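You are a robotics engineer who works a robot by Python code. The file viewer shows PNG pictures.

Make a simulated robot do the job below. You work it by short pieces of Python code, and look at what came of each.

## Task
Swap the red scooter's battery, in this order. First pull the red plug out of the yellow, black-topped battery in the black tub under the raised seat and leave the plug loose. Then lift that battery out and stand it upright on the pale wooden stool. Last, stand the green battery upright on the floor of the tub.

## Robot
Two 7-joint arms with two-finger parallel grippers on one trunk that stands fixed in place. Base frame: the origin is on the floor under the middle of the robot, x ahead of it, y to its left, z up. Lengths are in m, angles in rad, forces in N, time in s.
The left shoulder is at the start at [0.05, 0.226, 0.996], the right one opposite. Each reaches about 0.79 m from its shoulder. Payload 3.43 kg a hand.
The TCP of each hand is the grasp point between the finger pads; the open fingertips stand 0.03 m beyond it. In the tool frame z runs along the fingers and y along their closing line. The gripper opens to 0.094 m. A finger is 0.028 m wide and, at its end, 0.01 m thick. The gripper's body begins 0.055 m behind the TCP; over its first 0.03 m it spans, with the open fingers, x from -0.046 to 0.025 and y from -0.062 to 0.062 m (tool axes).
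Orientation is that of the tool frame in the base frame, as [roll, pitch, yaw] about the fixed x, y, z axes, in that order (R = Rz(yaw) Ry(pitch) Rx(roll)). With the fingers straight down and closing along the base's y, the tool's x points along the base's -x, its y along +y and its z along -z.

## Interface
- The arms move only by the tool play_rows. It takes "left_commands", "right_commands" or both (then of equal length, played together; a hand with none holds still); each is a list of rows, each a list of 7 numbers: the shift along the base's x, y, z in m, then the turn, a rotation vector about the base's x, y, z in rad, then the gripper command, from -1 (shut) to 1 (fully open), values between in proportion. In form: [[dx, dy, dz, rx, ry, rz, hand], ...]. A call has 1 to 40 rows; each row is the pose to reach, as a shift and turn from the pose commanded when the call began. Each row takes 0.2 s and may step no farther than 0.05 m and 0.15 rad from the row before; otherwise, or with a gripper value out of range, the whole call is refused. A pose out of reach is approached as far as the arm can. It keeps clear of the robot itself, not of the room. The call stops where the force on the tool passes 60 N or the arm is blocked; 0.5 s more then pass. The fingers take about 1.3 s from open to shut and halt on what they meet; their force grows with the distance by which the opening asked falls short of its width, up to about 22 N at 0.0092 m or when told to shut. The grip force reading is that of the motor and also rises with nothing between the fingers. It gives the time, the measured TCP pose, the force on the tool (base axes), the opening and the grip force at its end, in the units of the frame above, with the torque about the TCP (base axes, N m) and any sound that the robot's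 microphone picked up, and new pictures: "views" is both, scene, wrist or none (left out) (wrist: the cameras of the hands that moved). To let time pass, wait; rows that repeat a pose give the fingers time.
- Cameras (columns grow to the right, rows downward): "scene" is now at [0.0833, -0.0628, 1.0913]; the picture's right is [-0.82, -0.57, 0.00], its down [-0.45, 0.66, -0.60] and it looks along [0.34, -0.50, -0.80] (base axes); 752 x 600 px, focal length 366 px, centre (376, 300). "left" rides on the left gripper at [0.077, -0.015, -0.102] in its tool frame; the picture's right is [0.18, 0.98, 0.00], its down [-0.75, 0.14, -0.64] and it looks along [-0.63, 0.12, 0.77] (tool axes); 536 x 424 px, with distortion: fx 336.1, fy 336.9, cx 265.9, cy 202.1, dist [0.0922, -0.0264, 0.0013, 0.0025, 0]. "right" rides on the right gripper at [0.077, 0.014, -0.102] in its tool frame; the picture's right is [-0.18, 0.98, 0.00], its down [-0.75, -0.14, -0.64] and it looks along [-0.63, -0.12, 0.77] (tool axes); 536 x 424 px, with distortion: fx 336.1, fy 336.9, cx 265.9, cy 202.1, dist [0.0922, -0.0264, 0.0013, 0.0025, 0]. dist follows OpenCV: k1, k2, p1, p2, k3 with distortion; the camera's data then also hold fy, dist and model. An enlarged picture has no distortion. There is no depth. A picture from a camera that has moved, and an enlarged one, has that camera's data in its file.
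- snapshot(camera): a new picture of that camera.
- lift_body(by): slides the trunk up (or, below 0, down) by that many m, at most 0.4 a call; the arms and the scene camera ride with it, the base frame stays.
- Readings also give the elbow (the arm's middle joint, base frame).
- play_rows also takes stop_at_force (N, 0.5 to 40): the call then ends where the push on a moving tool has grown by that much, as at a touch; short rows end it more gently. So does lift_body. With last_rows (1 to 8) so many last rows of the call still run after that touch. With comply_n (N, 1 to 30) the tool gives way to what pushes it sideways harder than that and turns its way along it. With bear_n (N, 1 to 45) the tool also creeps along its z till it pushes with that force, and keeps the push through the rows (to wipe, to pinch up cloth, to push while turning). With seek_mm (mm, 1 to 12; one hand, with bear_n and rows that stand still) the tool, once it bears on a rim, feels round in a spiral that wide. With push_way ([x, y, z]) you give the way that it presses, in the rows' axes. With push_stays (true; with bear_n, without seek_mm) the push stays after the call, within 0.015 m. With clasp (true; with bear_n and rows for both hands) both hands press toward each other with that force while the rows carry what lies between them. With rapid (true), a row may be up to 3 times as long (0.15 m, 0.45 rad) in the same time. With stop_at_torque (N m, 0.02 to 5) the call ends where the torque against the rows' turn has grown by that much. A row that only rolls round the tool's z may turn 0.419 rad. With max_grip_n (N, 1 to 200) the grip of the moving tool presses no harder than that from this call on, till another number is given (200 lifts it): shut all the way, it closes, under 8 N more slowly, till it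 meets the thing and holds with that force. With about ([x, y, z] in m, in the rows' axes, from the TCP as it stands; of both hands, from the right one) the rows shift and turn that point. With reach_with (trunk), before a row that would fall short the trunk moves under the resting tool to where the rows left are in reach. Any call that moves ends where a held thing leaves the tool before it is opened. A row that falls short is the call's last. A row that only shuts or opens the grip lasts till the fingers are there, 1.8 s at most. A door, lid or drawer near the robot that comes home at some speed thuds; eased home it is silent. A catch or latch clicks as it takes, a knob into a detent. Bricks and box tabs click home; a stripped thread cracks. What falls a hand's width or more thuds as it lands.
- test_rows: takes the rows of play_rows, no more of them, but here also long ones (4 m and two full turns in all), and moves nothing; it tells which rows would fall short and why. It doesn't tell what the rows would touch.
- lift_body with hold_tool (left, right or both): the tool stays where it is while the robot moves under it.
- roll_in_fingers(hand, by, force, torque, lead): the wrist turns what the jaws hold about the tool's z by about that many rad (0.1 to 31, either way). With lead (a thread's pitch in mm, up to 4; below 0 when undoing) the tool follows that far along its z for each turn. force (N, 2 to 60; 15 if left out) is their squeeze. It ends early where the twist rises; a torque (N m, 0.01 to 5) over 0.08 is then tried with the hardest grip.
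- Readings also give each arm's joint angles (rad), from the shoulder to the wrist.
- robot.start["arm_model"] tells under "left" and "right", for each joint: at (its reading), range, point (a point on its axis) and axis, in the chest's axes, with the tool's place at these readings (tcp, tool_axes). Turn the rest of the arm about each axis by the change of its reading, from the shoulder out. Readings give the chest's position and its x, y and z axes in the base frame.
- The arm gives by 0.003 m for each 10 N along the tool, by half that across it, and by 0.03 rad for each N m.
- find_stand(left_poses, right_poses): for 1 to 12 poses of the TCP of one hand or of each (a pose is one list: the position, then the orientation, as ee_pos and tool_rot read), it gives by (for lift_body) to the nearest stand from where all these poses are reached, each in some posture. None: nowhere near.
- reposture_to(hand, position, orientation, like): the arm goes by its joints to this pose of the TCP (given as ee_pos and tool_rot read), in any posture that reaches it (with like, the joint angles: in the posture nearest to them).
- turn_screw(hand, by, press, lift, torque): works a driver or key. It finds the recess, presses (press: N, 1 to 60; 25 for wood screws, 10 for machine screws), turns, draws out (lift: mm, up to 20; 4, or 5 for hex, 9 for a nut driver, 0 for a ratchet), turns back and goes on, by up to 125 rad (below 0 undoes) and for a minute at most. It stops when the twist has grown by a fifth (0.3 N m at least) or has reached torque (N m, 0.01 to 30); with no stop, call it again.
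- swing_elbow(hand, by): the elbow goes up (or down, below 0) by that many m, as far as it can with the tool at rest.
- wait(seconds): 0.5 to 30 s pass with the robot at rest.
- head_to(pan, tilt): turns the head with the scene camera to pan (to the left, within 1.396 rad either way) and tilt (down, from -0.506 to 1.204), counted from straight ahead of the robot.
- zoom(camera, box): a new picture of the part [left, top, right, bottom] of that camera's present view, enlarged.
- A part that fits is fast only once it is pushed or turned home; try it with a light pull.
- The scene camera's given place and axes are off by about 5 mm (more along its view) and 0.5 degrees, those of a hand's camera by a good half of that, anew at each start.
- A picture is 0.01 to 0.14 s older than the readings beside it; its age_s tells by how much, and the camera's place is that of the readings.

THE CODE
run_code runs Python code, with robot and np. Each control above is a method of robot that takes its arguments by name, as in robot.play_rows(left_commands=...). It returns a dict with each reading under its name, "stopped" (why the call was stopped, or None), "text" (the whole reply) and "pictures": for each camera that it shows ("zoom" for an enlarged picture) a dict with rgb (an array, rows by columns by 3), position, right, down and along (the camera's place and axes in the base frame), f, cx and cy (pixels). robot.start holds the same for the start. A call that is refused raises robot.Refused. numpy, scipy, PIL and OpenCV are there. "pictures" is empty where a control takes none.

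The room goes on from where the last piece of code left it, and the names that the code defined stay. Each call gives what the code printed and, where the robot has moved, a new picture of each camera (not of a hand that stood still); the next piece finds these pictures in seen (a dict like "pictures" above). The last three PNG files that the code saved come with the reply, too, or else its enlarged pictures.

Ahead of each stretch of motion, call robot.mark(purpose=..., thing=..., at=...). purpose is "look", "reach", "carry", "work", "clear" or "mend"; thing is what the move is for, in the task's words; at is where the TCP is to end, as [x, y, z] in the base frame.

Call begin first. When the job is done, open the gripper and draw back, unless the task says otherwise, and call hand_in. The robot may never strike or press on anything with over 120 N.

Request:
begin()

```text
The code runs in /workdir/runs/start0.
clock: 0.0
left_ee_pos: [0.3426, -0.0547, 0.809]
left_tool_rot: [-3.141, 0.0, 3.14]
left_contact_force: [-0.5, -1.3, -0.4]
left_wrist_torque: [0.0, 0.02, 0.0]
left_opening: 0.0942
left_grasp_force: 0.0
left_joint angles: [1.377, 0.094, -1.381, 1.791, -1.724, 1.778, -1.478]
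left_elbow: [0.3454, 0.2339, 0.9393]
right_ee_pos: [0.0577, -0.581, 0.8004]
right_tool_rot: [-3.141, 0.001, -3.141]
right_contact_force: [-0.6, -0.9, 0.4]
right_wrist_torque: [0.0, -0.01, -0.02]
right_opening: 0.0941
right_grasp_force: 0.0
right_joint angles: [1.564, 0.569, 1.587, 2.009, -1.56, -1.562, -2.578]
right_elbow: [0.2969, -0.4086, 0.9952]
trunk travel left (down, up): [-0.023, 0.243]
chest position: [-0.0003, -0.0006, 0.9961]
chest axes: [[1.0, -0.0002, 0.0], [0.0002, 1.0, 0.0], [0.0, 0.0, 1.0]]
head pan, tilt: [-0.967, 0.925]
at 0 s; pictures: scene, right, left
```

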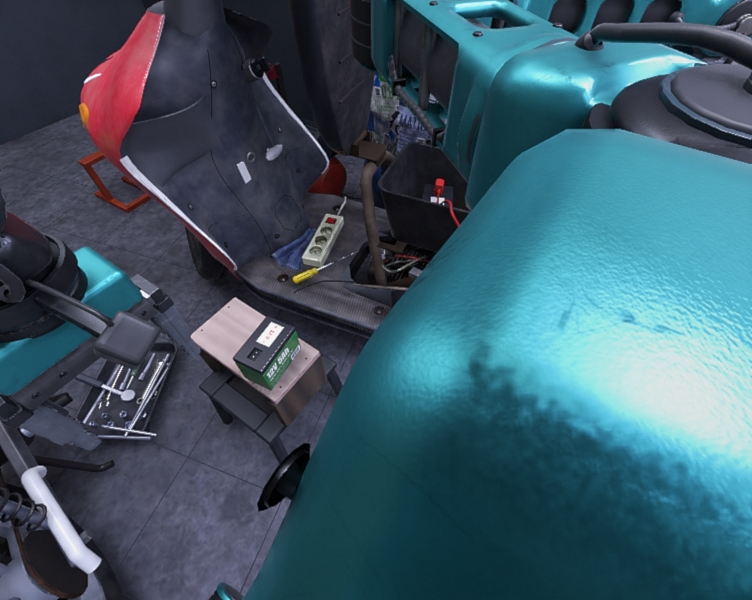

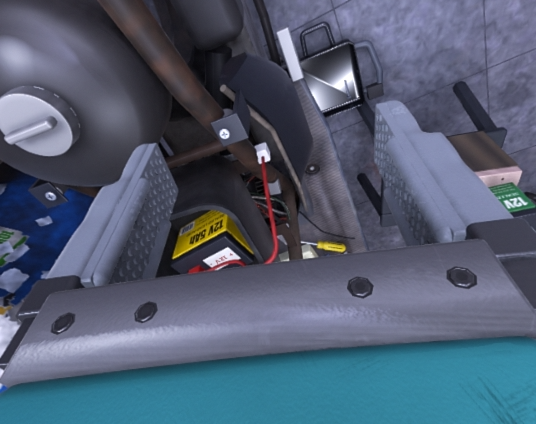

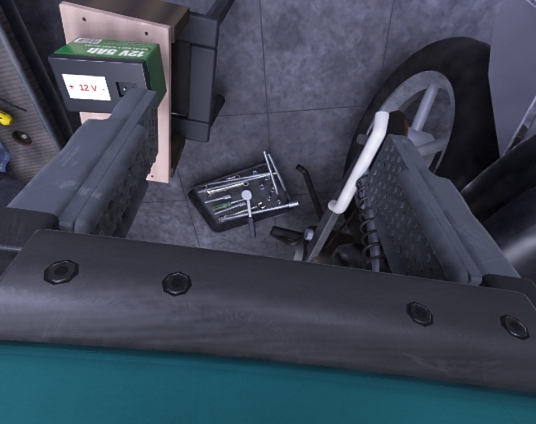

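```python
print(robot.start.keys())
print(robot.start['text'])
for k,v in robot.start['pictures'].items():
    print(k,{a:b for a,b in v.items() if a!='rgb'})
print(robot.start['arm_model'])
r=robot.zoom(camera='scene',box=[340,130,500,290])
r=robot.zoom(camera='scene',box=[180,280,350,450])
r=robot.zoom(camera='right',box=[140,130,320,290])
```

```text
dict_keys(['stopped', 'text', 'clock', 'left_ee_pos', 'left_tool_rot', 'left_contact_force', 'left_wrist_torque', 'left_opening', 'left_grasp_force', 'left_joint angles', 'left_elbow', 'right_ee_pos', 'right_tool_rot', 'right_contact_force', 'right_wrist_torque', 'right_opening', 'right_grasp_force', 'right_joint angles', 'right_elbow', 'trunk travel left (down, up)', 'chest position', 'chest axes', 'head pan, tilt', 'pictures', 'arm_model'])
clock: 0.0
left_ee_pos: [0.3426, -0.0547, 0.809]
left_tool_rot: [-3.141, 0.0, 3.14]
left_contact_force: [-0.5, -1.3, -0.4]
left_wrist_torque: [0.0, 0.02, 0.0]
left_opening: 0.0942
left_grasp_force: 0.0
left_joint angles: [1.377, 0.094, -1.381, 1.791, -1.724, 1.778, -1.478]
left_elbow: [0.3454, 0.2339, 0.9393]
right_ee_pos: [0.0577, -0.581, 0.8004]
right_tool_rot: [-3.141, 0.001, -3.141]
right_contact_force: [-0.6, -0.9, 0.4]
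right_wrist_torque: [0.0, -0.01, -0.02]
right_opening: 0.0941
right_grasp_force: 0.0
right_joint angles: [1.564, 0.569, 1.587, 2.009, -1.56, -1.562, -2.578]
right_elbow: [0.2969, -0.4086, 0.9952]
trunk travel left (down, up): [-0.023, 0.243]
chest position: [-0.0003, -0.0006, 0.9961]
chest axes: [[1.0, -0.0002, 0.0], [0.0002, 1.0, 0.0], [0.0, 0.0, 1.0]]
head pan, tilt: [-0.967, 0.925]
scene {'position': array([ 0.0833, -0.0628,  1.0913]), 'right': array([-0.8229, -0.5681,  0.    ]), 'down': array([-0.4535,  0.6569, -0.6024]), 'along': array([ 0.3422, -0.4957, -0.7982]), 'f': 365.9, 'cx': 376.0, 'cy': 300.0, 'age_s': 0.034}
right {'position': array([-0.0221, -0.5663,  0.9031]), 'right': array([ 0.1845,  0.9828, -0.0018]), 'down': array([ 0.7534, -0.1403,  0.6425]), 'along': array([ 0.6312, -0.1199, -0.7663]), 'f': 336.1, 'cx': 265.9, 'cy': 202.1, 'fy': 336.9, 'dist': array([ 0.0922, -0.0264,  0.0013,  0.0025,  0.    ]), 'model': 'radial', 'age_s': 0.043}
left {'position': array([ 0.2646, -0.0687,  0.9098]), 'right': array([-0.1844,  0.9828,  0.0026]), 'down': array([0.7547, 0.1399, 0.641 ]), 'along': array([ 0.6296,  0.1203, -0.7676]), 'f': 336.1, 'cx': 265.9, 'cy': 202.1, 'fy': 336.9, 'dist': array([ 0.0922, -0.0264,  0.0013,  0.0025,  0.    ]), 'model': 'radial', 'age_s': 0.049}
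{'left': {'at': [1.37776, 0.09407, -1.38003, 1.79141, -1.72369, 1.77901, -1.47777], 'range': [[-1.15192, 2.96706], [-0.40143, 2.56563], [-2.56563, 2.56563], [0.03491, 2.51327], [-2.86234, 2.86234], [-2.00713, 2.00713], [-3.00197, 3.00197]], 'point': [[0.05, 0.1612, 0.0], [0.05, 0.2256, 0.0], [0.1391, 0.2342, -0.0174], [0.3494, 0.2346, -0.0547], [0.3605, 0.1405, -0.0383], [0.3425, -0.0543, 0.0029], [0.3425, -0.0543, -0.0521]], 'axis': [[0.0, -1.0, 0.0], [0.1919, 0.0, 0.9814], [-0.9771, -0.0939, 0.191], [-0.171, -0.1887, -0.967], [0.09, 0.9744, -0.2061], [0.9957, -0.0921, -0.0005], [0.0005, -0.0007, 1.0]], 'slides': [False, False, False, False, False, False, False], 'tcp': [0.3424, -0.0542, -0.1871], 'tool_axes': [[-1.0, -0.0008, 0.0005], [-0.0008, 1.0, 0.0007], [-0.0005, 0.0007, -1.0]]}, 'right': {'at': [1.56364, 0.56898, 1.58738, 2.0087, -1.55998, -1.56172, -2.57803], 'range': [[-1.15192, 2.96706], [-0.40143, 2.56563], [-2.56563, 2.56563], [0.03491, 2.51327], [-2.86234, 2.86234], [-2.00713, 2.00713], [-3.00197, 3.00197]], 'point': [[0.05, -0.1612, 0.0], [0.05, -0.2256, 0.0], [0.1268, -0.2747, -0.0005], [0.2952, -0.4061, -0.0021], [0.2263, -0.4733, -0.0031], [0.0574, -0.5801, -0.0049], [0.0574, -0.5801, -0.0599]], 'axis': [[0.0, -1.0, 0.0], [-0.0071, 0.0, -1.0], [0.8425, -0.5387, -0.006], [0.0018, 0.0139, -0.9999], [-0.8452, -0.5344, -0.0089], [-0.5344, 0.8452, 0.0], [-0.0001, 0.0, -1.0]], 'slides': [False, False, False, False, False, False, False], 'tcp': [0.0574, -0.5801, -0.1949], 'tool_axes': [[-1.0, -0.0002, 0.0001], [-0.0002, 1.0, 0.0], [-0.0001, 0.0, -1.0]]}}
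at 0 s; pictures: 002_zoom.png, 003_zoom.png, 004_zoom.png
```

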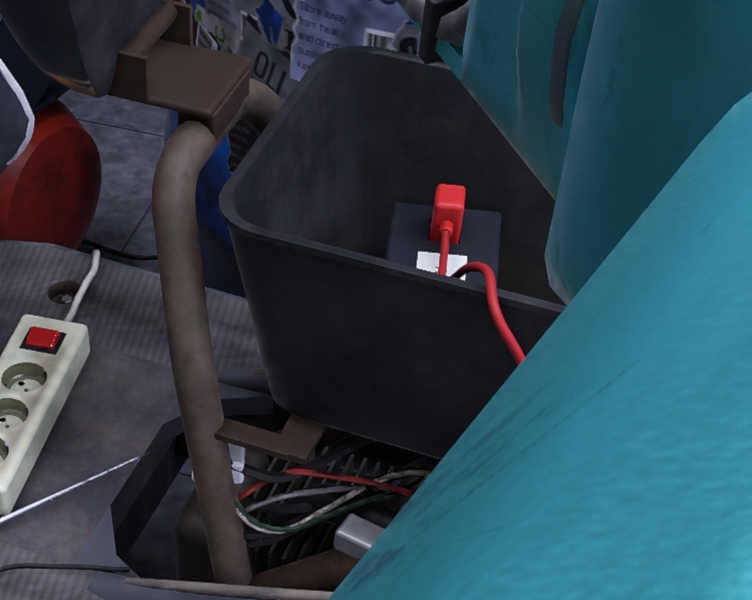

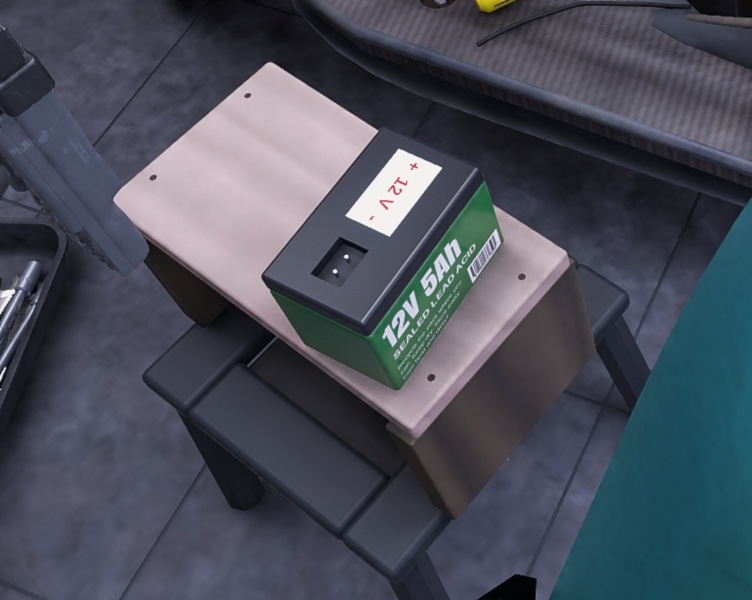

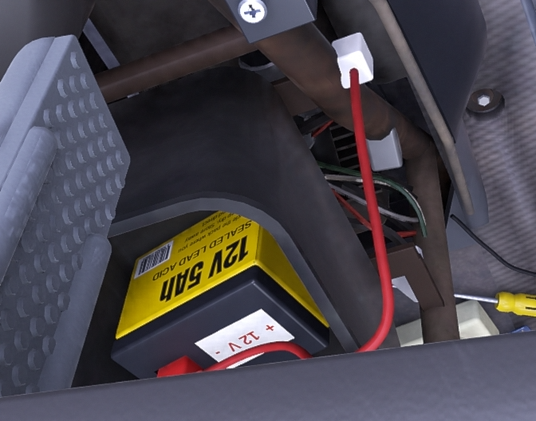

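```python
import cv2
from PIL import Image
from scipy.spatial.transform import Rotation as Rot
np.set_printoptions(precision=4,suppress=True)
def ray(c,u,v):
    if c.get('dist') is not None:
        K=np.array([[c['f'],0,c['cx']],[0,c.get('fy',c['f']),c['cy']],[0,0,1.]])
        x,y=cv2.undistortPoints(np.array([[[u,v]]],float),K,np.array(c['dist'],float))[0,0]
    else:
        x=(u-c['cx'])/c['f'];y=(v-c['cy'])/c.get('fy',c['f'])
    d=np.array(c['along'])+x*np.array(c['right'])+y*np.array(c['down'])
    return np.array(c['position']),d/np.linalg.norm(d)
def onz(c,u,v,z):
    p,d=ray(c,u,v);return p+d*(z-p[2])/d[2]
def tri(*obs):
    A=np.zeros((3,3));b=np.zeros(3);rs=[ray(*o) for o in obs]
    for p,d in rs:
        M=np.eye(3)-np.outer(d,d);A+=M;b+=M@p
    X=np.linalg.solve(A,b)
    return X,[round(float(np.linalg.norm(np.cross(X-p,d))),4) for p,d in rs]
def proj(c,X):
    X=np.atleast_2d(X)-np.array(c['position'])
    P=np.stack([X@c['right'],X@c['down'],X@c['along']],1)
    K=np.array([[c['f'],0,c['cx']],[0,c.get('fy',c['f']),c['cy']],[0,0,1.]])
    d=np.array(c['dist'],float) if c.get('dist') is not None else np.zeros(5)
    return cv2.projectPoints(P,np.zeros(3),np.zeros(3),K,d)[0][:,0]
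def zm(cam,box):
    return robot.zoom(camera=cam,box=box)['pictures']['zoom']
S0=robot.start['pictures']
zs_tub=zm('scene',[340,130,500,290]);zs_stool=zm('scene',[180,280,350,450]);zr_tub=zm('right',[140,130,320,290])
zl_stool=zm('left',[30,0,230,190])
zs_plug=zm('scene',[410,165,480,225])
zr_stool=zm('right',[426,120,536,230])
print({a:b for a,b in zl_stool.items() if a!='rgb'})
```

```text
{'position': array([ 0.2646, -0.0687,  0.9098]), 'right': array([-0.1844,  0.9828,  0.0026]), 'down': array([0.7547, 0.1399, 0.641 ]), 'along': array([ 0.6296,  0.1203, -0.7676]), 'f': 767.2, 'cx': 569.0, 'cy': 448.2, 'age_s': 0.049}
at 0 s; pictures: 008_zoom.png, 009_zoom.png, 010_zoom.png
```

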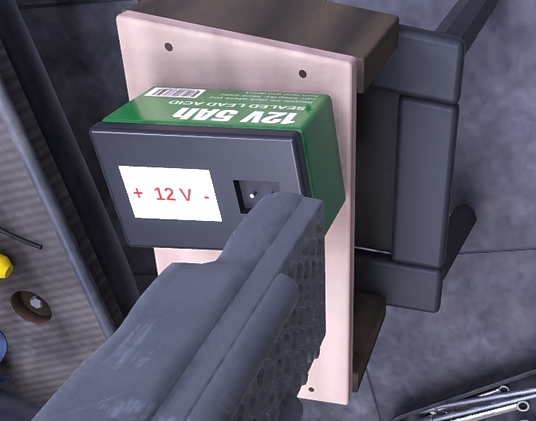

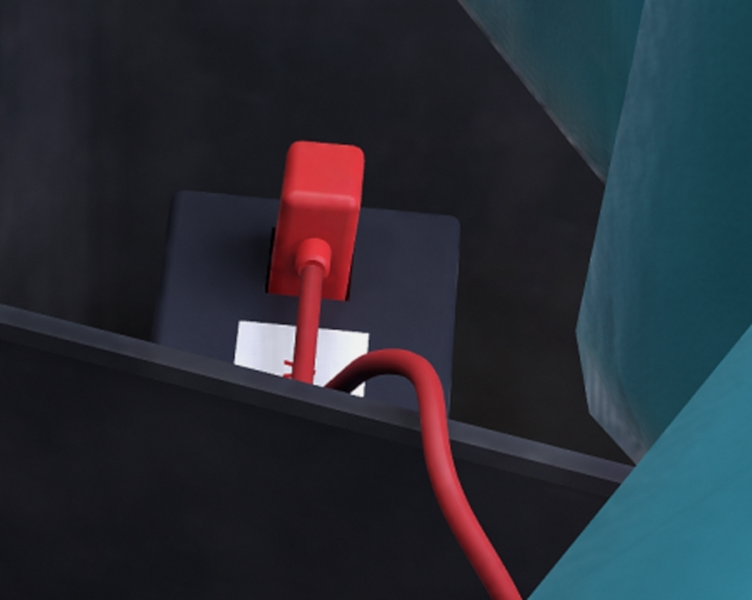

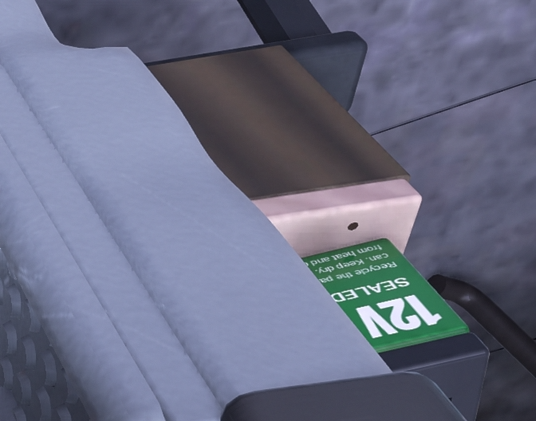

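```python
print('holes')
print(tri((zs_stool,521.5,276.5),(zl_stool,168.5,46.5)))
print(tri((zs_stool,431,378),(zl_stool,303,73.5),(zr_stool,353,226)))
print(tri((zs_stool,153,177),(zl_stool,311,389)))
print('label')
print(tri((zs_stool,441,169),(zl_stool,119,166)))
print(tri((zs_stool,390,236),(zl_stool,209,170)))
print(tri((zs_stool,346,214),(zl_stool,221,221)))
print(tri((zs_stool,398,149),(zl_stool,134,218)))
print('top')
print(tri((zs_stool,481,170),(zl_stool,90,130)))
print(tri((zs_stool,365,324),(zl_stool,297,137),(zr_stool,487,350)))
print(tri((zs_stool,382,128),(zl_stool,127,246)))
zr_b=zm('right',[165,195,275,285])
zr_c=zm('right',[210,110,310,200])
zs_seat=zm('scene',[270,0,480,200])
```

```text
holes
(array([ 0.4189, -0.2858,  0.3909]), [0.0019, 0.0019])
(array([ 0.4249, -0.2095,  0.3823]), [0.0041, 0.0017, 0.0055])
(array([ 0.6561, -0.2045,  0.3991]), [0.0035, 0.0035])
label
(array([ 0.4592, -0.2834,  0.4802]), [0.0026, 0.0026])
(array([ 0.4572, -0.2386,  0.4705]), [0.0021, 0.0021])
(array([ 0.4865, -0.2344,  0.472 ]), [0.0022, 0.0022])
(array([ 0.4868, -0.2784,  0.4838]), [0.003, 0.003])
top
(array([ 0.4441, -0.2983,  0.4739]), [0.0029, 0.0029])
(array([ 0.4344, -0.1932,  0.4661]), [0.0029, 0.0023, 0.0051])
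(array([ 0.501 , -0.2817,  0.4902]), [0.0038, 0.0038])
at 0 s; pictures: 011_zoom.png, 012_zoom.png, 013_zoom.png
```

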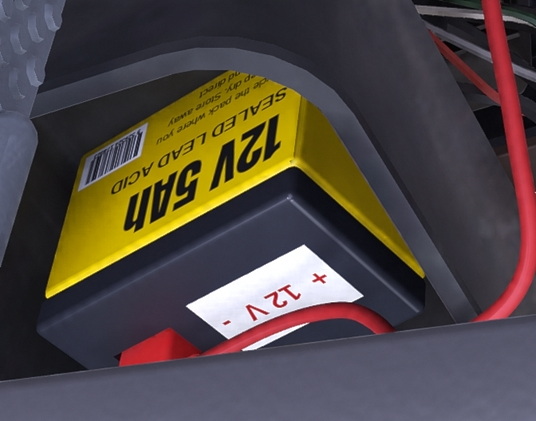

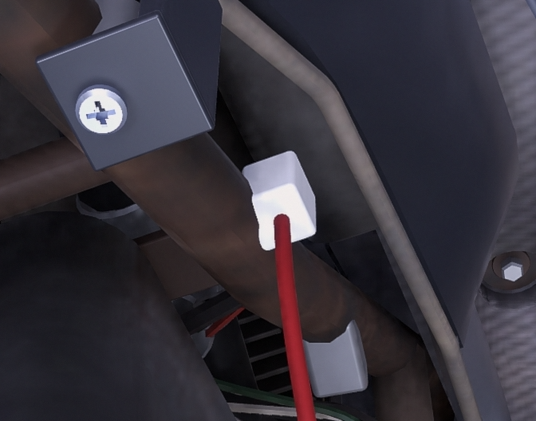

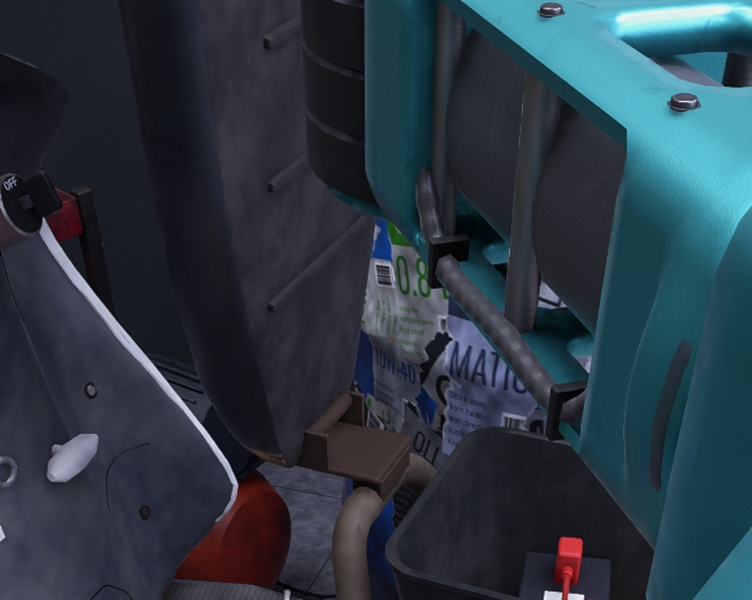

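```python
print(tri((zs_plug,368,333),(zr_b,186,305)))
print(tri((zs_plug,460,217),(zr_b,38,330)))
print('plug base',tri((zs_plug,347,299),(zr_b,168,328)))
for z in (0.56,0.57,0.58,0.59):
    print(z)
    A=[onz(zr_b,*p,z) for p in [(38,330),(290,197),(422,311),(186,305),(304,245),(363,295)]]
    print(np.array(A)); print([np.linalg.norm(A[i]-A[j]).round(4) for i,j in [(0,1),(1,2),(3,4),(4,5)]])
    B=[onz(zs_plug,*p,z) for p in [(176,191),(460,217),(239,321),(368,333),(268,293),(347,299)]]
    print(np.array(B)); print([np.linalg.norm(B[i]-B[j]).round(4) for i,j in [(0,1),(2,3),(4,5)]])
for z in (0.46,0.47,0.48):
    A=[onz(zs_stool,*p,z) for p in [(382,128),(481,170),(365,324),(262,277),(398,149), (441,169), (390,236), (346,214)]]
    print(z);print(np.array(A));print([np.linalg.norm(A[i]-A[j]).round(4) for i,j in [(0,1),(1,2),(2,3),(3,0),(4,5),(5,6)]])
    A=[onz(zl_stool,*p,z) for p in [(127,246),(90,130),(297,137),(134,218),(119,166), (209,170), (221,221)]]
    print(np.array(A));print([np.linalg.norm(A[i]-A[j]).round(4) for i,j in [(0,1),(1,2),(3,4),(4,5)]])
```

```text
(array([ 0.3554, -0.736 ,  0.5555]), [0.0052, 0.0052])
(array([ 0.3582, -0.7883,  0.5556]), [0.0055, 0.0055])
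plug base (array([ 0.3659, -0.7455,  0.5549]), [0.0055, 0.0055])
0.56
[[ 0.3607 -0.7905  0.56  ]
 [ 0.3144 -0.6908  0.56  ]
 [ 0.3746 -0.662   0.56  ]
 [ 0.3575 -0.7379  0.56  ]
 [ 0.3364 -0.6922  0.56  ]
 [ 0.3632 -0.6793  0.56  ]]
[np.float64(0.1099), np.float64(0.0667), np.float64(0.0503), np.float64(0.0298)]
[[ 0.4119 -0.7449  0.56  ]
 [ 0.3513 -0.7744  0.56  ]
 [ 0.3751 -0.7103  0.56  ]
 [ 0.3485 -0.7233  0.56  ]
 [ 0.3747 -0.7232  0.56  ]
 [ 0.3585 -0.7316  0.56  ]]
[np.float64(0.0674), np.float64(0.0296), np.float64(0.0183)]
0.57
[[ 0.3495 -0.784   0.57  ]
 [ 0.3046 -0.6872  0.57  ]
 [ 0.363  -0.6592  0.57  ]
 [ 0.3464 -0.7329  0.57  ]
 [ 0.3259 -0.6885  0.57  ]
 [ 0.352  -0.676   0.57  ]]
[np.float64(0.1067), np.float64(0.0648), np.float64(0.0489), np.float64(0.0289)]
[[ 0.4057 -0.7321  0.57  ]
 [ 0.3463 -0.761   0.57  ]
 [ 0.3696 -0.6981  0.57  ]
 [ 0.3435 -0.7109  0.57  ]
 [ 0.3692 -0.7107  0.57  ]
 [ 0.3533 -0.719   0.57  ]]
[np.float64(0.0661), np.float64(0.0291), np.float64(0.0179)]
0.58
[[ 0.3384 -0.7774  0.58  ]
 [ 0.2948 -0.6836  0.58  ]
 [ 0.3515 -0.6564  0.58  ]
 [ 0.3353 -0.7279  0.58  ]
 [ 0.3155 -0.6848  0.58  ]
 [ 0.3408 -0.6727  0.58  ]]
[np.float64(0.1035), np.float64(0.0628), np.float64(0.0474), np.float64(0.028)]
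[[ 0.3995 -0.7193  0.58  ]
 [ 0.3412 -0.7476  0.58  ]
 [ 0.3641 -0.6859  0.58  ]
 [ 0.3385 -0.6984  0.58  ]
 [ 0.3637 -0.6983  0.58  ]
 [ 0.3481 -0.7065  0.58  ]]
[np.float64(0.0648), np.float64(0.0285), np.float64(0.0176)]
0.59
[[ 0.3272 -0.7709  0.59  ]
 [ 0.285  -0.6799  0.59  ]
 [ 0.3399 -0.6536  0.59  ]
 [ 0.3243 -0.7229  0.59  ]
 [ 0.305  -0.6812  0.59  ]
 [ 0.3295 -0.6694  0.59  ]]
[np.float64(0.1003), np.float64(0.0609), np.float64(0.0459), np.float64(0.0272)]
[[ 0.3933 -0.7064  0.59  ]
 [ 0.3362 -0.7342  0.59  ]
 [ 0.3586 -0.6737  0.59  ]
 [ 0.3335 -0.686   0.59  ]
 [ 0.3582 -0.6859  0.59  ]
 [ 0.3429 -0.6939  0.59  ]]
[np.float64(0.0636), np.float64(0.0279), np.float64(0.0172)]
0.46
[[ 0.5179 -0.2899  0.46  ]
 [ 0.4496 -0.3012  0.46  ]
 [ 0.4346 -0.1934  0.46  ]
 [ 0.5011 -0.1815  0.46  ]
 [ 0.4995 -0.2845  0.46  ]
 [ 0.4691 -0.2886  0.46  ]
 [ 0.4618 -0.2398  0.46  ]
 [ 0.4924 -0.2359  0.46  ]]
[np.float64(0.0692), np.float64(0.1089), np.float64(0.0676), np.float64(0.1097), np.float64(0.0306), np.float64(0.0494)]
[[ 0.5221 -0.3002  0.46  ]
 [ 0.4522 -0.3083  0.46  ]
 [ 0.4347 -0.1933  0.46  ]
 [ 0.5021 -0.2928  0.46  ]
 [ 0.4706 -0.2959  0.46  ]
 [ 0.4634 -0.2446  0.46  ]
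 [ 0.4944 -0.2409  0.46  ]]
[np.float64(0.0703), np.float64(0.1163), np.float64(0.0317), np.float64(0.0518)]
0.47
[[ 0.511  -0.2863  0.47  ]
 [ 0.4438 -0.2974  0.47  ]
 [ 0.429  -0.1913  0.47  ]
 [ 0.4945 -0.1796  0.47  ]
 [ 0.4929 -0.281   0.47  ]
 [ 0.463  -0.285   0.47  ]
 [ 0.4558 -0.237   0.47  ]
 [ 0.4859 -0.2332  0.47  ]]
[np.float64(0.0681), np.float64(0.1071), np.float64(0.0666), np.float64(0.1079), np.float64(0.0301), np.float64(0.0486)]
[[ 0.5163 -0.2951  0.47  ]
 [ 0.448  -0.303   0.47  ]
 [ 0.4309 -0.1905  0.47  ]
 [ 0.4969 -0.2878  0.47  ]
 [ 0.466  -0.2909  0.47  ]
 [ 0.4589 -0.2407  0.47  ]
 [ 0.4893 -0.237   0.47  ]]
[np.float64(0.0688), np.float64(0.1137), np.float64(0.031), np.float64(0.0506)]
0.48
[[ 0.5041 -0.2827  0.48  ]
 [ 0.438  -0.2937  0.48  ]
 [ 0.4234 -0.1893  0.48  ]
 [ 0.4879 -0.1778  0.48  ]
 [ 0.4863 -0.2775  0.48  ]
 [ 0.4569 -0.2814  0.48  ]
 [ 0.4498 -0.2342  0.48  ]
 [ 0.4795 -0.2304  0.48  ]]
[np.float64(0.067), np.float64(0.1054), np.float64(0.0655), np.float64(0.1062), np.float64(0.0296), np.float64(0.0478)]
[[ 0.5106 -0.2899  0.48  ]
 [ 0.4439 -0.2976  0.48  ]
 [ 0.4271 -0.1877  0.48  ]
 [ 0.4916 -0.2828  0.48  ]
 [ 0.4614 -0.2858  0.48  ]
 [ 0.4545 -0.2368  0.48  ]
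 [ 0.4842 -0.2332  0.48  ]]
[np.float64(0.0672), np.float64(0.1112), np.float64(0.0303), np.float64(0.0495)]
at 0 s; pictures: none, as the robot has not moved
```

```python
yaw=np.radians(-65)
U=np.array([np.cos(yaw),np.sin(yaw),0]);V=np.array([-np.sin(yaw),np.cos(yaw),0]);K=np.array([0,0,1.])
C0=np.array([0.367,-0.722,0])
def uv(P): P=np.array(P)-C0; return np.array([P@U,P@V,P@K]).T
for z in (0.58,0.59,0.60,0.61,0.62,0.63):
    print(z)
    print(' scene near rim inner',uv([onz(zs_plug,*p,z) for p in [(0,305),(630,465)]])[:,:2].ravel(), 'outer',uv([onz(zs_plug,*p,z) for p in [(0,322),(620,481)]])[:,:2].ravel())
    print(' right near rim inner',uv([onz(zr_b,*p,z) for p in [(335,122),(450,320)]])[:,:2].ravel(),'outer',uv([onz(zr_b,*p,z) for p in [(350,112),(478,317)]])[:,:2].ravel())
    print(' right rear rim inner',uv([onz(zr_b,*p,z) for p in [(40,116),(190,72)]])[:,:2].ravel())
    print(' scene front/far rim',uv([onz(zs_tub,*p,z) for p in [(232,190),(310,75),(350,52),(420,60)]])[:,:2].ravel())
```

```text
0.58
 scene near rim inner [-0.0372  0.0657 -0.069  -0.0737] outer [-0.0432  0.065  -0.0747 -0.0717]
 right near rim inner [-0.0949 -0.0648 -0.0706  0.0222] outer [-0.1006 -0.0653 -0.0785  0.0261]
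 right rear rim inner [-0.0295 -0.1143 -0.0746 -0.1021]
 scene front/far rim [0.0075 0.1311 0.1439 0.0996 0.177  0.076  0.175  0.0277]
0.59
 scene near rim inner [-0.0505  0.0648 -0.0817 -0.0718] outer [-0.0563  0.0641 -0.0873 -0.0698]
 right near rim inner [-0.1014 -0.0717 -0.0778  0.0126] outer [-0.107  -0.0722 -0.0856  0.0164]
 right rear rim inner [-0.0381 -0.1196 -0.0817 -0.1079]
 scene front/far rim [-0.0066  0.129   0.1271  0.098   0.1595  0.0749  0.1575  0.0276]
0.6
 scene near rim inner [-0.0638  0.0639 -0.0944 -0.07  ] outer [-0.0695  0.0633 -0.0998 -0.068 ]
 right near rim inner [-0.1079 -0.0786 -0.0851  0.0031] outer [-0.1133 -0.0791 -0.0926  0.0068]
 right rear rim inner [-0.0466 -0.125  -0.0889 -0.1136]
 scene front/far rim [-0.0208  0.1268  0.1102  0.0965  0.1421  0.0738  0.1401  0.0274]
0.61
 scene near rim inner [-0.0771  0.0631 -0.1071 -0.0681] outer [-0.0827  0.0624 -0.1124 -0.0662]
 right near rim inner [-0.1144 -0.0854 -0.0924 -0.0065] outer [-0.1197 -0.0859 -0.0996 -0.0029]
 right rear rim inner [-0.0551 -0.1303 -0.096  -0.1193]
 scene front/far rim [-0.035   0.1247  0.0934  0.095   0.1246  0.0728  0.1226  0.0273]
0.62
 scene near rim inner [-0.0904  0.0622 -0.1198 -0.0662] outer [-0.0959  0.0616 -0.125  -0.0644]
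 right near rim inner [-0.1209 -0.0923 -0.0996 -0.0161] outer [-0.126  -0.0928 -0.1066 -0.0126]
 right rear rim inner [-0.0637 -0.1356 -0.1032 -0.125 ]
 scene front/far rim [-0.0492  0.1226  0.0765  0.0935  0.1071  0.0717  0.1052  0.0272]
0.63
 scene near rim inner [-0.1037  0.0614 -0.1324 -0.0644] outer [-0.1091  0.0607 -0.1375 -0.0626]
 right near rim inner [-0.1275 -0.0992 -0.1069 -0.0256] outer [-0.1324 -0.0996 -0.1137 -0.0223]
 right rear rim inner [-0.0722 -0.141  -0.1103 -0.1307]
 scene front/far rim [-0.0634  0.1204  0.0597  0.0919  0.0896  0.0707  0.0877  0.0271]
at 0 s; pictures: none, as the robot has not moved
```

```python
z=0.465
A=np.array([onz(zs_stool,*p,z) for p in [(382,128),(481,170),(365,324),(262,277)]]);Sk=np.array([onz(zs_stool,*p,z) for p in [(339,237),(368,251),(340,288),(311,273)]])
print(A.mean(0),Sk.mean(0),np.linalg.norm(A.mean(0)-Sk.mean(0)),np.linalg.norm(Sk[0]-Sk[1]),np.linalg.norm(Sk[1]-Sk[2]))
def onplane(c,u,v,P0,n):
    p,d=ray(c,u,v);return p+d*((P0-p)@n)/(d@n)
b=np.array([onz(zs_plug,*p,0.556) for p in [(268,293),(347,299)]]);print('base',uv(b))
t=np.array([onplane(zs_plug,*p,b.mean(0),U) for p in [(281,197),(360,203),(314,252)]]);print('top',uv(t))
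print(uv([onz(zs_plug,*p,t[0,2]) for p in [(288,140),(365,146)]]))
AM=robot.start['arm_model']['right']
def fk(q,chest=np.array([0,0,0.9961]),M=AM):
    R=np.eye(3);t=np.zeros(3);pts=[]
    for i in range(7):
        p=np.array(M['point'][i]);a=np.array(M['axis'][i]);a=a/np.linalg.norm(a)
        pts.append(R@p+t+chest)
        Ri=Rot.from_rotvec(a*(q[i]-M['at'][i])).as_matrix()
        t=R@(p-Ri@p)+t;R=R@Ri
    return R@np.array(M['tcp'])+t+chest,R@np.array(M['tool_axes']).T,np.array(pts)
def ori(az,th):
    az=np.radians(az);th=np.radians(th);u=np.array([np.cos(az),np.sin(az),0])
    zt=np.sin(th)*u-np.cos(th)*K;xt=np.cos(th)*u+np.sin(th)*K
    return Rot.from_matrix(np.stack([xt,np.cross(zt,xt),zt],1))
def pose(p,R): return list(map(float,p))+list(map(float,R.as_euler('xyz')))
for name,P in (('plug',C0+0.03*U+0.6*K),('bat',C0+0.548*K)):
    for th in (10,14,16,18,20,23,26,30):
        R=ori(-65,th);w=P-0.19*R.as_matrix()[:,2]
        r=robot.find_stand(right_poses=[pose(P,R)])
        print(name,th,np.linalg.norm(w-[0.05,-0.226,0.973]).round(4),r['text'][:200])
```

```text
[ 0.4727 -0.2401  0.465 ] [ 0.4699 -0.2109  0.465 ] 0.029283509484496352 0.019757208682304093 0.025087508161252256
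base [[ 0.0097  0.0063  0.556 ]
 [ 0.0106 -0.012   0.556 ]]
top [[ 0.0102  0.0067  0.582 ]
 [ 0.0102 -0.0112  0.5825]
 [ 0.0102 -0.0027  0.5682]]
[[ 0.0322  0.0066  0.582 ]
 [ 0.0329 -0.0111  0.582 ]]
plug 10 0.6145 by: None
plug 14 0.6031 by: None
plug 16 0.5976 by: None
plug 18 0.5923 by: None
plug 20 0.5871 by: None
plug 23 0.5797 by: None
plug 26 0.5728 by: None
plug 30 0.5642 by: None
bat 10 0.6047 by: None
bat 14 0.594 by: None
bat 16 0.589 by: None
bat 18 0.5841 by: None
bat 20 0.5793 by: None
bat 23 0.5727 by: None
bat 26 0.5665 by: None
bat 30 0.559 by: None
at 0 s; pictures: scene
```

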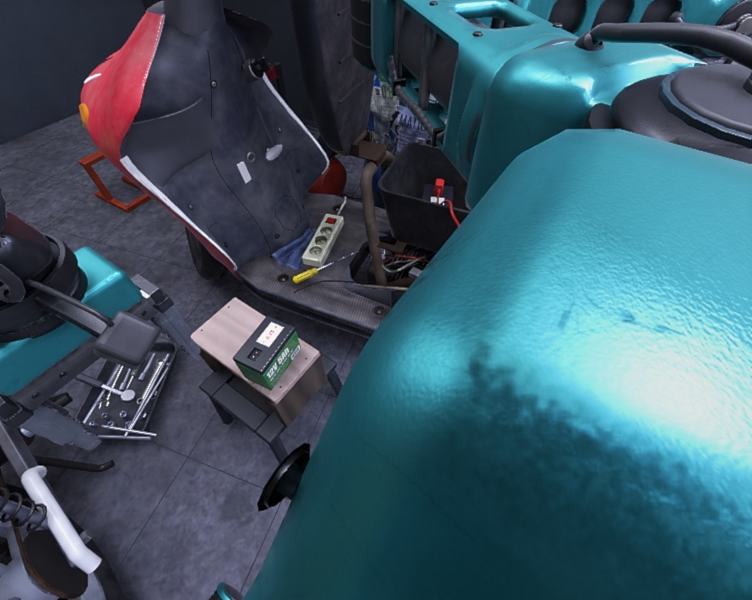

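```python
print(robot.find_stand(right_poses=[list(robot.start['right_ee_pos'])+list(robot.start['right_tool_rot'])])['text'])
FL=Rot.from_rotvec([0,0,np.pi])
for name,P in (('plug',C0+0.03*U+0.59*K),('bat',C0+0.548*K)):
    for th in (0,10,20,25,30,35,40,50):
        R=ori(-65,th);w=P-0.19*R.as_matrix()[:,2]
        r=robot.find_stand(right_poses=[pose(P,R)])
        r2=robot.find_stand(right_poses=[pose(P,R*FL)])
        print(name,th,np.linalg.norm(w-[0.05,-0.226,0.973]).round(4),r['text'][:200],'| cam near',r2['text'][:200])
p0=np.array(robot.start['right_ee_pos']);R0=Rot.from_euler('xyz',robot.start['right_tool_rot'])
for R in (ori(-65,20),ori(-65,20)*FL):
    P=C0+0.548*K
    rv=(R*R0.inv()).as_rotvec()
    rows=[list((P-p0)*s)+list(rv*s)+[1] for s in np.linspace(0.05,1,20)]
    print(robot.test_rows(right_commands=rows)['text'])
```

```text
by: 0.0
plug 0 0.6478 by: None | cam near by: None
plug 10 0.6176 by: None | cam near by: None
plug 20 0.5905 by: None | cam near by: None
plug 25 0.5786 by: None | cam near by: None
plug 30 0.568 by: None | cam near by: None
plug 35 0.5588 by: 0.0 | cam near by: 0.0
plug 40 0.5512 by: 0.0 | cam near by: 0.0
plug 50 0.5414 by: 0.0 | cam near by: 0.0
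bat 0 0.6338 by: None | cam near by: None
bat 10 0.6047 by: None | cam near by: None
bat 20 0.5793 by: None | cam near by: None
bat 25 0.5685 by: None | cam near by: None
bat 30 0.559 by: None | cam near by: None
bat 35 0.5511 by: 0.0 | cam near by: 0.0
bat 40 0.545 by: 0.0 | cam near by: 0.0
bat 50 0.5381 by: 0.0 | cam near by: 0.0
every row is in reach
every row is in reach
at 0 s; pictures: scene
```

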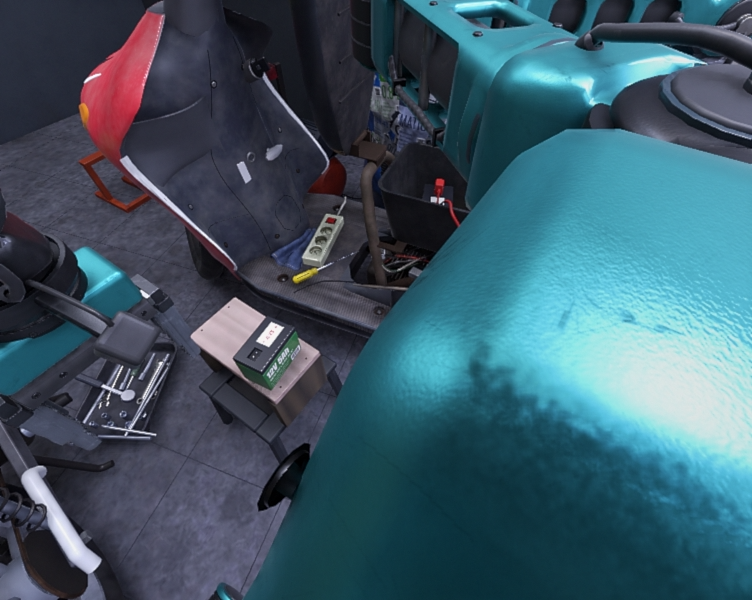

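```python
def rows_to(wps,p0,R0,g=1,n=10):
    rows=[];pa,Ra=p0,R0
    for P,R in wps:
        rv=(R*Ra.inv()).as_rotvec()
        for s in np.linspace(1/n,1,n):
            rows.append(list(map(float,pa+(P-pa)*s-p0))+list(map(float,(Rot.from_rotvec(rv*s)*Ra*R0.inv()).as_rotvec()))+[g])
        pa,Ra=P,R
    return rows
for name,P in (('plug',C0+0.02*U+0.595*K),('bat',C0+0.548*K)):
    for th in (10,13,15,17,20,23):
        R=ori(-65,th)
        print(name,th,robot.test_rows(right_commands=rows_to([(P+0.12*K-0.02*U,R),(P,R)],p0,R0))['text'])
```

```text
plug 10 right hand would fall short: row 18, 19, 20 (row 18: joint 7 at its end (1 is at the shoulder); short by 0.003 m and 0.0 rad; no clear posture reaches the last pose from here; it does with the tool turned by [-0.471, -0.227, 0.0] rad about the base axes; with reach_with the robot looks for a place from which the rows are in reach)
plug 13 right hand would fall short: row 20 (row 20: joint 7 at its end (1 is at the shoulder); short by 0.009 m and 0.0 rad; no clear posture reaches the last pose from here; it does with the tool turned by [-0.471, -0.227, 0.0] rad about the base axes; with reach_with the robot looks for a place from which the rows are in reach)
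plug 15 every row is in reach
plug 17 every row is in reach
plug 20 every row is in reach
plug 23 every row is in reach
bat 10 right hand would fall short: row 19, 20 (row 19: joint 7 at its end (1 is at the shoulder); short by 0.011 m and 0.0 rad; no clear posture reaches the last pose from here; it does with the tool turned by [-0.471, -0.227, 0.0] rad about the base axes; with reach_with the robot looks for a place from which the rows are in reach)
bat 13 right hand would fall short: row 20 (row 20: joint 7 at its end (1 is at the shoulder); short by 0.009 m and 0.0 rad; no clear posture reaches the last pose from here; it does with the tool turned by [-0.471, -0.227, 0.0] rad about the base axes; with reach_with the robot looks for a place from which the rows are in reach)
bat 15 every row is in reach
bat 17 every row is in reach
bat 20 every row is in reach
bat 23 every row is in reach
at 0 s; pictures: scene
```

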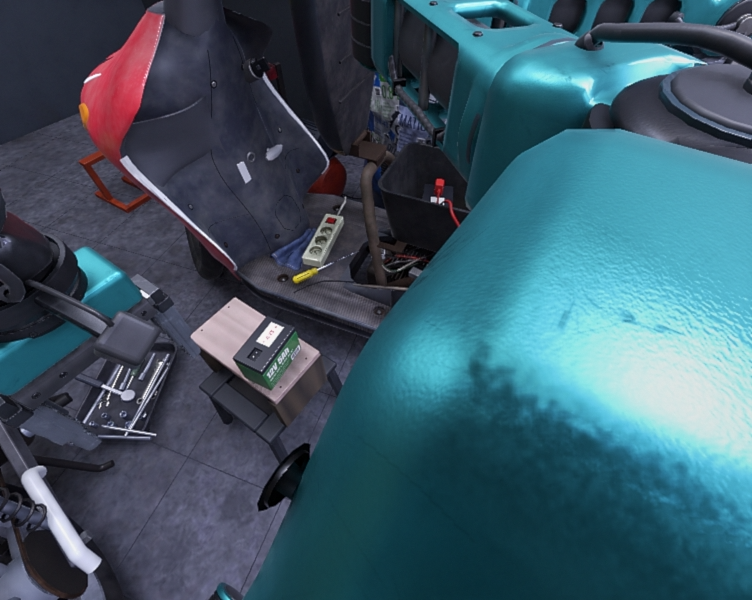

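```python
from scipy.interpolate import PchipInterpolator, CubicSpline
from scipy.spatial.transform import Slerp
cur={'p':p0.copy(),'R':R0,'g':1.0}
def gw(w): return float(np.clip(w/0.094*2-1,-1,1))
def plan(wps,v=0.03,w=0.11,nmin=3,hold=0,smooth=0.12):
    # wps: (P,R,g); corners rounded, eased start and end
    Ps=[cur['p']]+[np.array(x[0],float) for x in wps];Rs=[cur['R']]+[x[1] for x in wps];gs=[cur['g']]+[x[2] for x in wps]
    L=[max(np.linalg.norm(Ps[i+1]-Ps[i])/v,(Rs[i+1]*Rs[i].inv()).magnitude()/w,1e-3) for i in range(len(wps))]
    s=np.r_[0,np.cumsum(L)];T=s[-1]
    n=max(nmin,int(np.ceil(T*1.25)))
    t=np.arange(1,n+1)/n;a=0.25
    e=np.where(t<a,t*t/(2*a),np.where(t>1-a,1-a-(1-t)**2/(2*a),t-a/2))/(1-a)*T
    e=np.clip(e,0,T)
    sl=Slerp(s,Rot.concatenate(Rs));Ps=np.array(Ps);out=[]
    for x in e:
        h=min(smooth*T,x,T-x);xs=np.clip(np.linspace(x-h,x+h,21),0,T)
        P=np.array([np.interp(xs,s,Ps[:,k]).mean() for k in range(3)])
        out.append((P,sl(xs).mean(),float(np.interp(x,s,gs))))
    return out+[out[-1]]*hold
def torows(tr):
    return [list(map(float,P-cur['p']))+list(map(float,(R*cur['R'].inv()).as_rotvec()))+[float(g)] for P,R,g in tr]
def show(r):
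    print('\n'.join(l for l in r['text'].split('\n') if not l.startswith(('left_','chest axes','head'))))
def play(tr,**kw):
    global last
    r=robot.play_rows(right_commands=torows(tr),**kw);last=r
    if r['stopped']:
        cur.update(p=np.array(r['right_ee_pos']),R=Rot.from_euler('xyz',r['right_tool_rot']),g=tr[-1][2])
    else: cur.update(p=tr[-1][0].copy(),R=tr[-1][1],g=tr[-1][2])
    show(r);print('aim',cur['p'],'rot err',(Rot.from_euler('xyz',r['right_tool_rot'])*cur['R'].inv()).as_rotvec())
    return r
def test(tr):
    t=robot.test_rows(right_commands=torows(tr))['text'];print(len(tr),'rows:',t);return t.startswith('every row')
R=ori(-65,20);P=C0-0.005*U+0.69*K
tr=plan([(np.array([0.24,-0.645,0.775]),ori(-110,12),1),(P,R,1)],v=0.035,w=0.125,smooth=0.2)
if test(tr):
    robot.mark(purpose='reach',thing='red plug',at=list(map(float,C0+0.024*U+0.59*K)))
    r=play(tr)
```

```text
21 rows: every row is in reach
clock: 4.6
right_ee_pos: [0.3639, -0.717, 0.6905]
right_tool_rot: [-3.141, -0.35, -1.134]
right_contact_force: [0.5, 0.6, 0.3]
right_wrist_torque: [0.02, 0.02, 0.0]
right_opening: 0.0941
right_grasp_force: 0.1
right_joint angles: [0.52, 0.641, 0.812, 1.072, -0.052, -1.527, -3.0]
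right_elbow: [0.1811, -0.4207, 0.7978]
right joints allow a turn about the tool's z of: [6.283, -0.524]
trunk travel left (down, up): [-0.023, 0.243]
chest position: [0.0003, 0.0012, 0.9963]
aim [ 0.3649 -0.7175  0.69  ] rot err [-0.0006 -0.0009  0.0007]
at 5 s; pictures: scene, right
```

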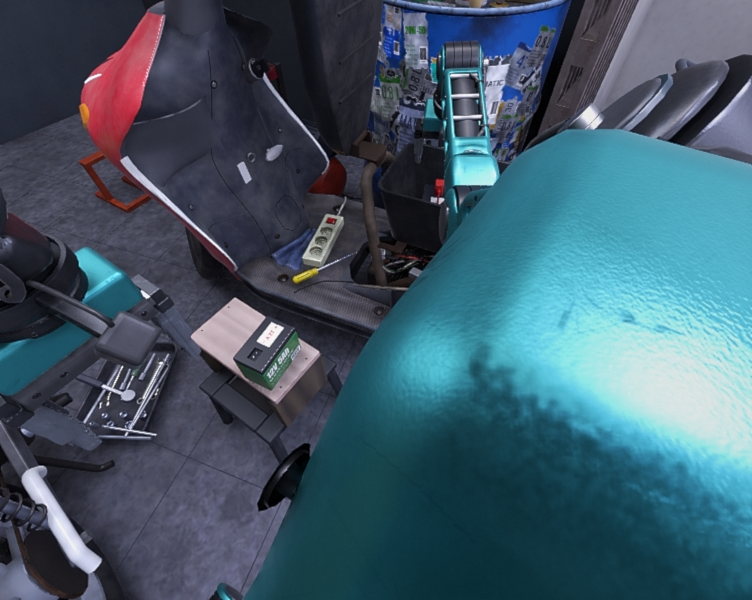

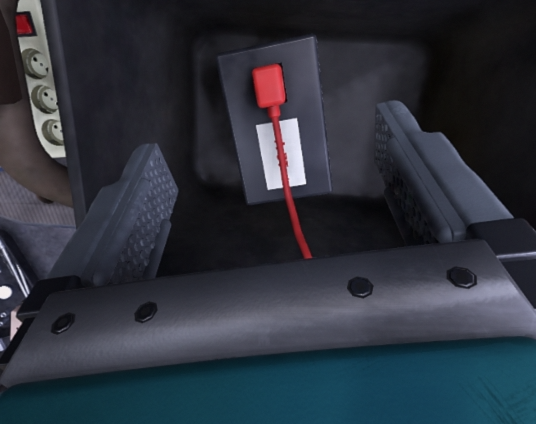

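```python
H1=seen['right'];SC1=seen['scene']
z1=zm('right',[180,20,380,215]);z1p=zm('right',[235,50,305,130])
def bright(c,name,g=0.55,s=2):
    im=(255*(c['rgb']/255.)**g).astype(np.uint8)
    Image.fromarray(im).resize((im.shape[1]*s,im.shape[0]*s),Image.BICUBIC).save(name)
bright(H1,'a.png');bright(z1,'b.png');bright(z1p,'c.png',0.8)
print({a:b for a,b in H1.items() if a!='rgb'})
```

```text
{'position': array([ 0.3652, -0.758 ,  0.8117]), 'right': array([-0.964 , -0.2587, -0.0623]), 'down': array([-0.264 ,  0.9011,  0.3442]), 'along': array([-0.0329,  0.3482, -0.9368]), 'f': 336.1, 'cx': 265.9, 'cy': 202.1, 'fy': 336.9, 'dist': array([ 0.0922, -0.0264,  0.0013,  0.0025,  0.    ]), 'model': 'radial', 'age_s': 0.045}
at 5 s; pictures: a.png, b.png, c.png
```

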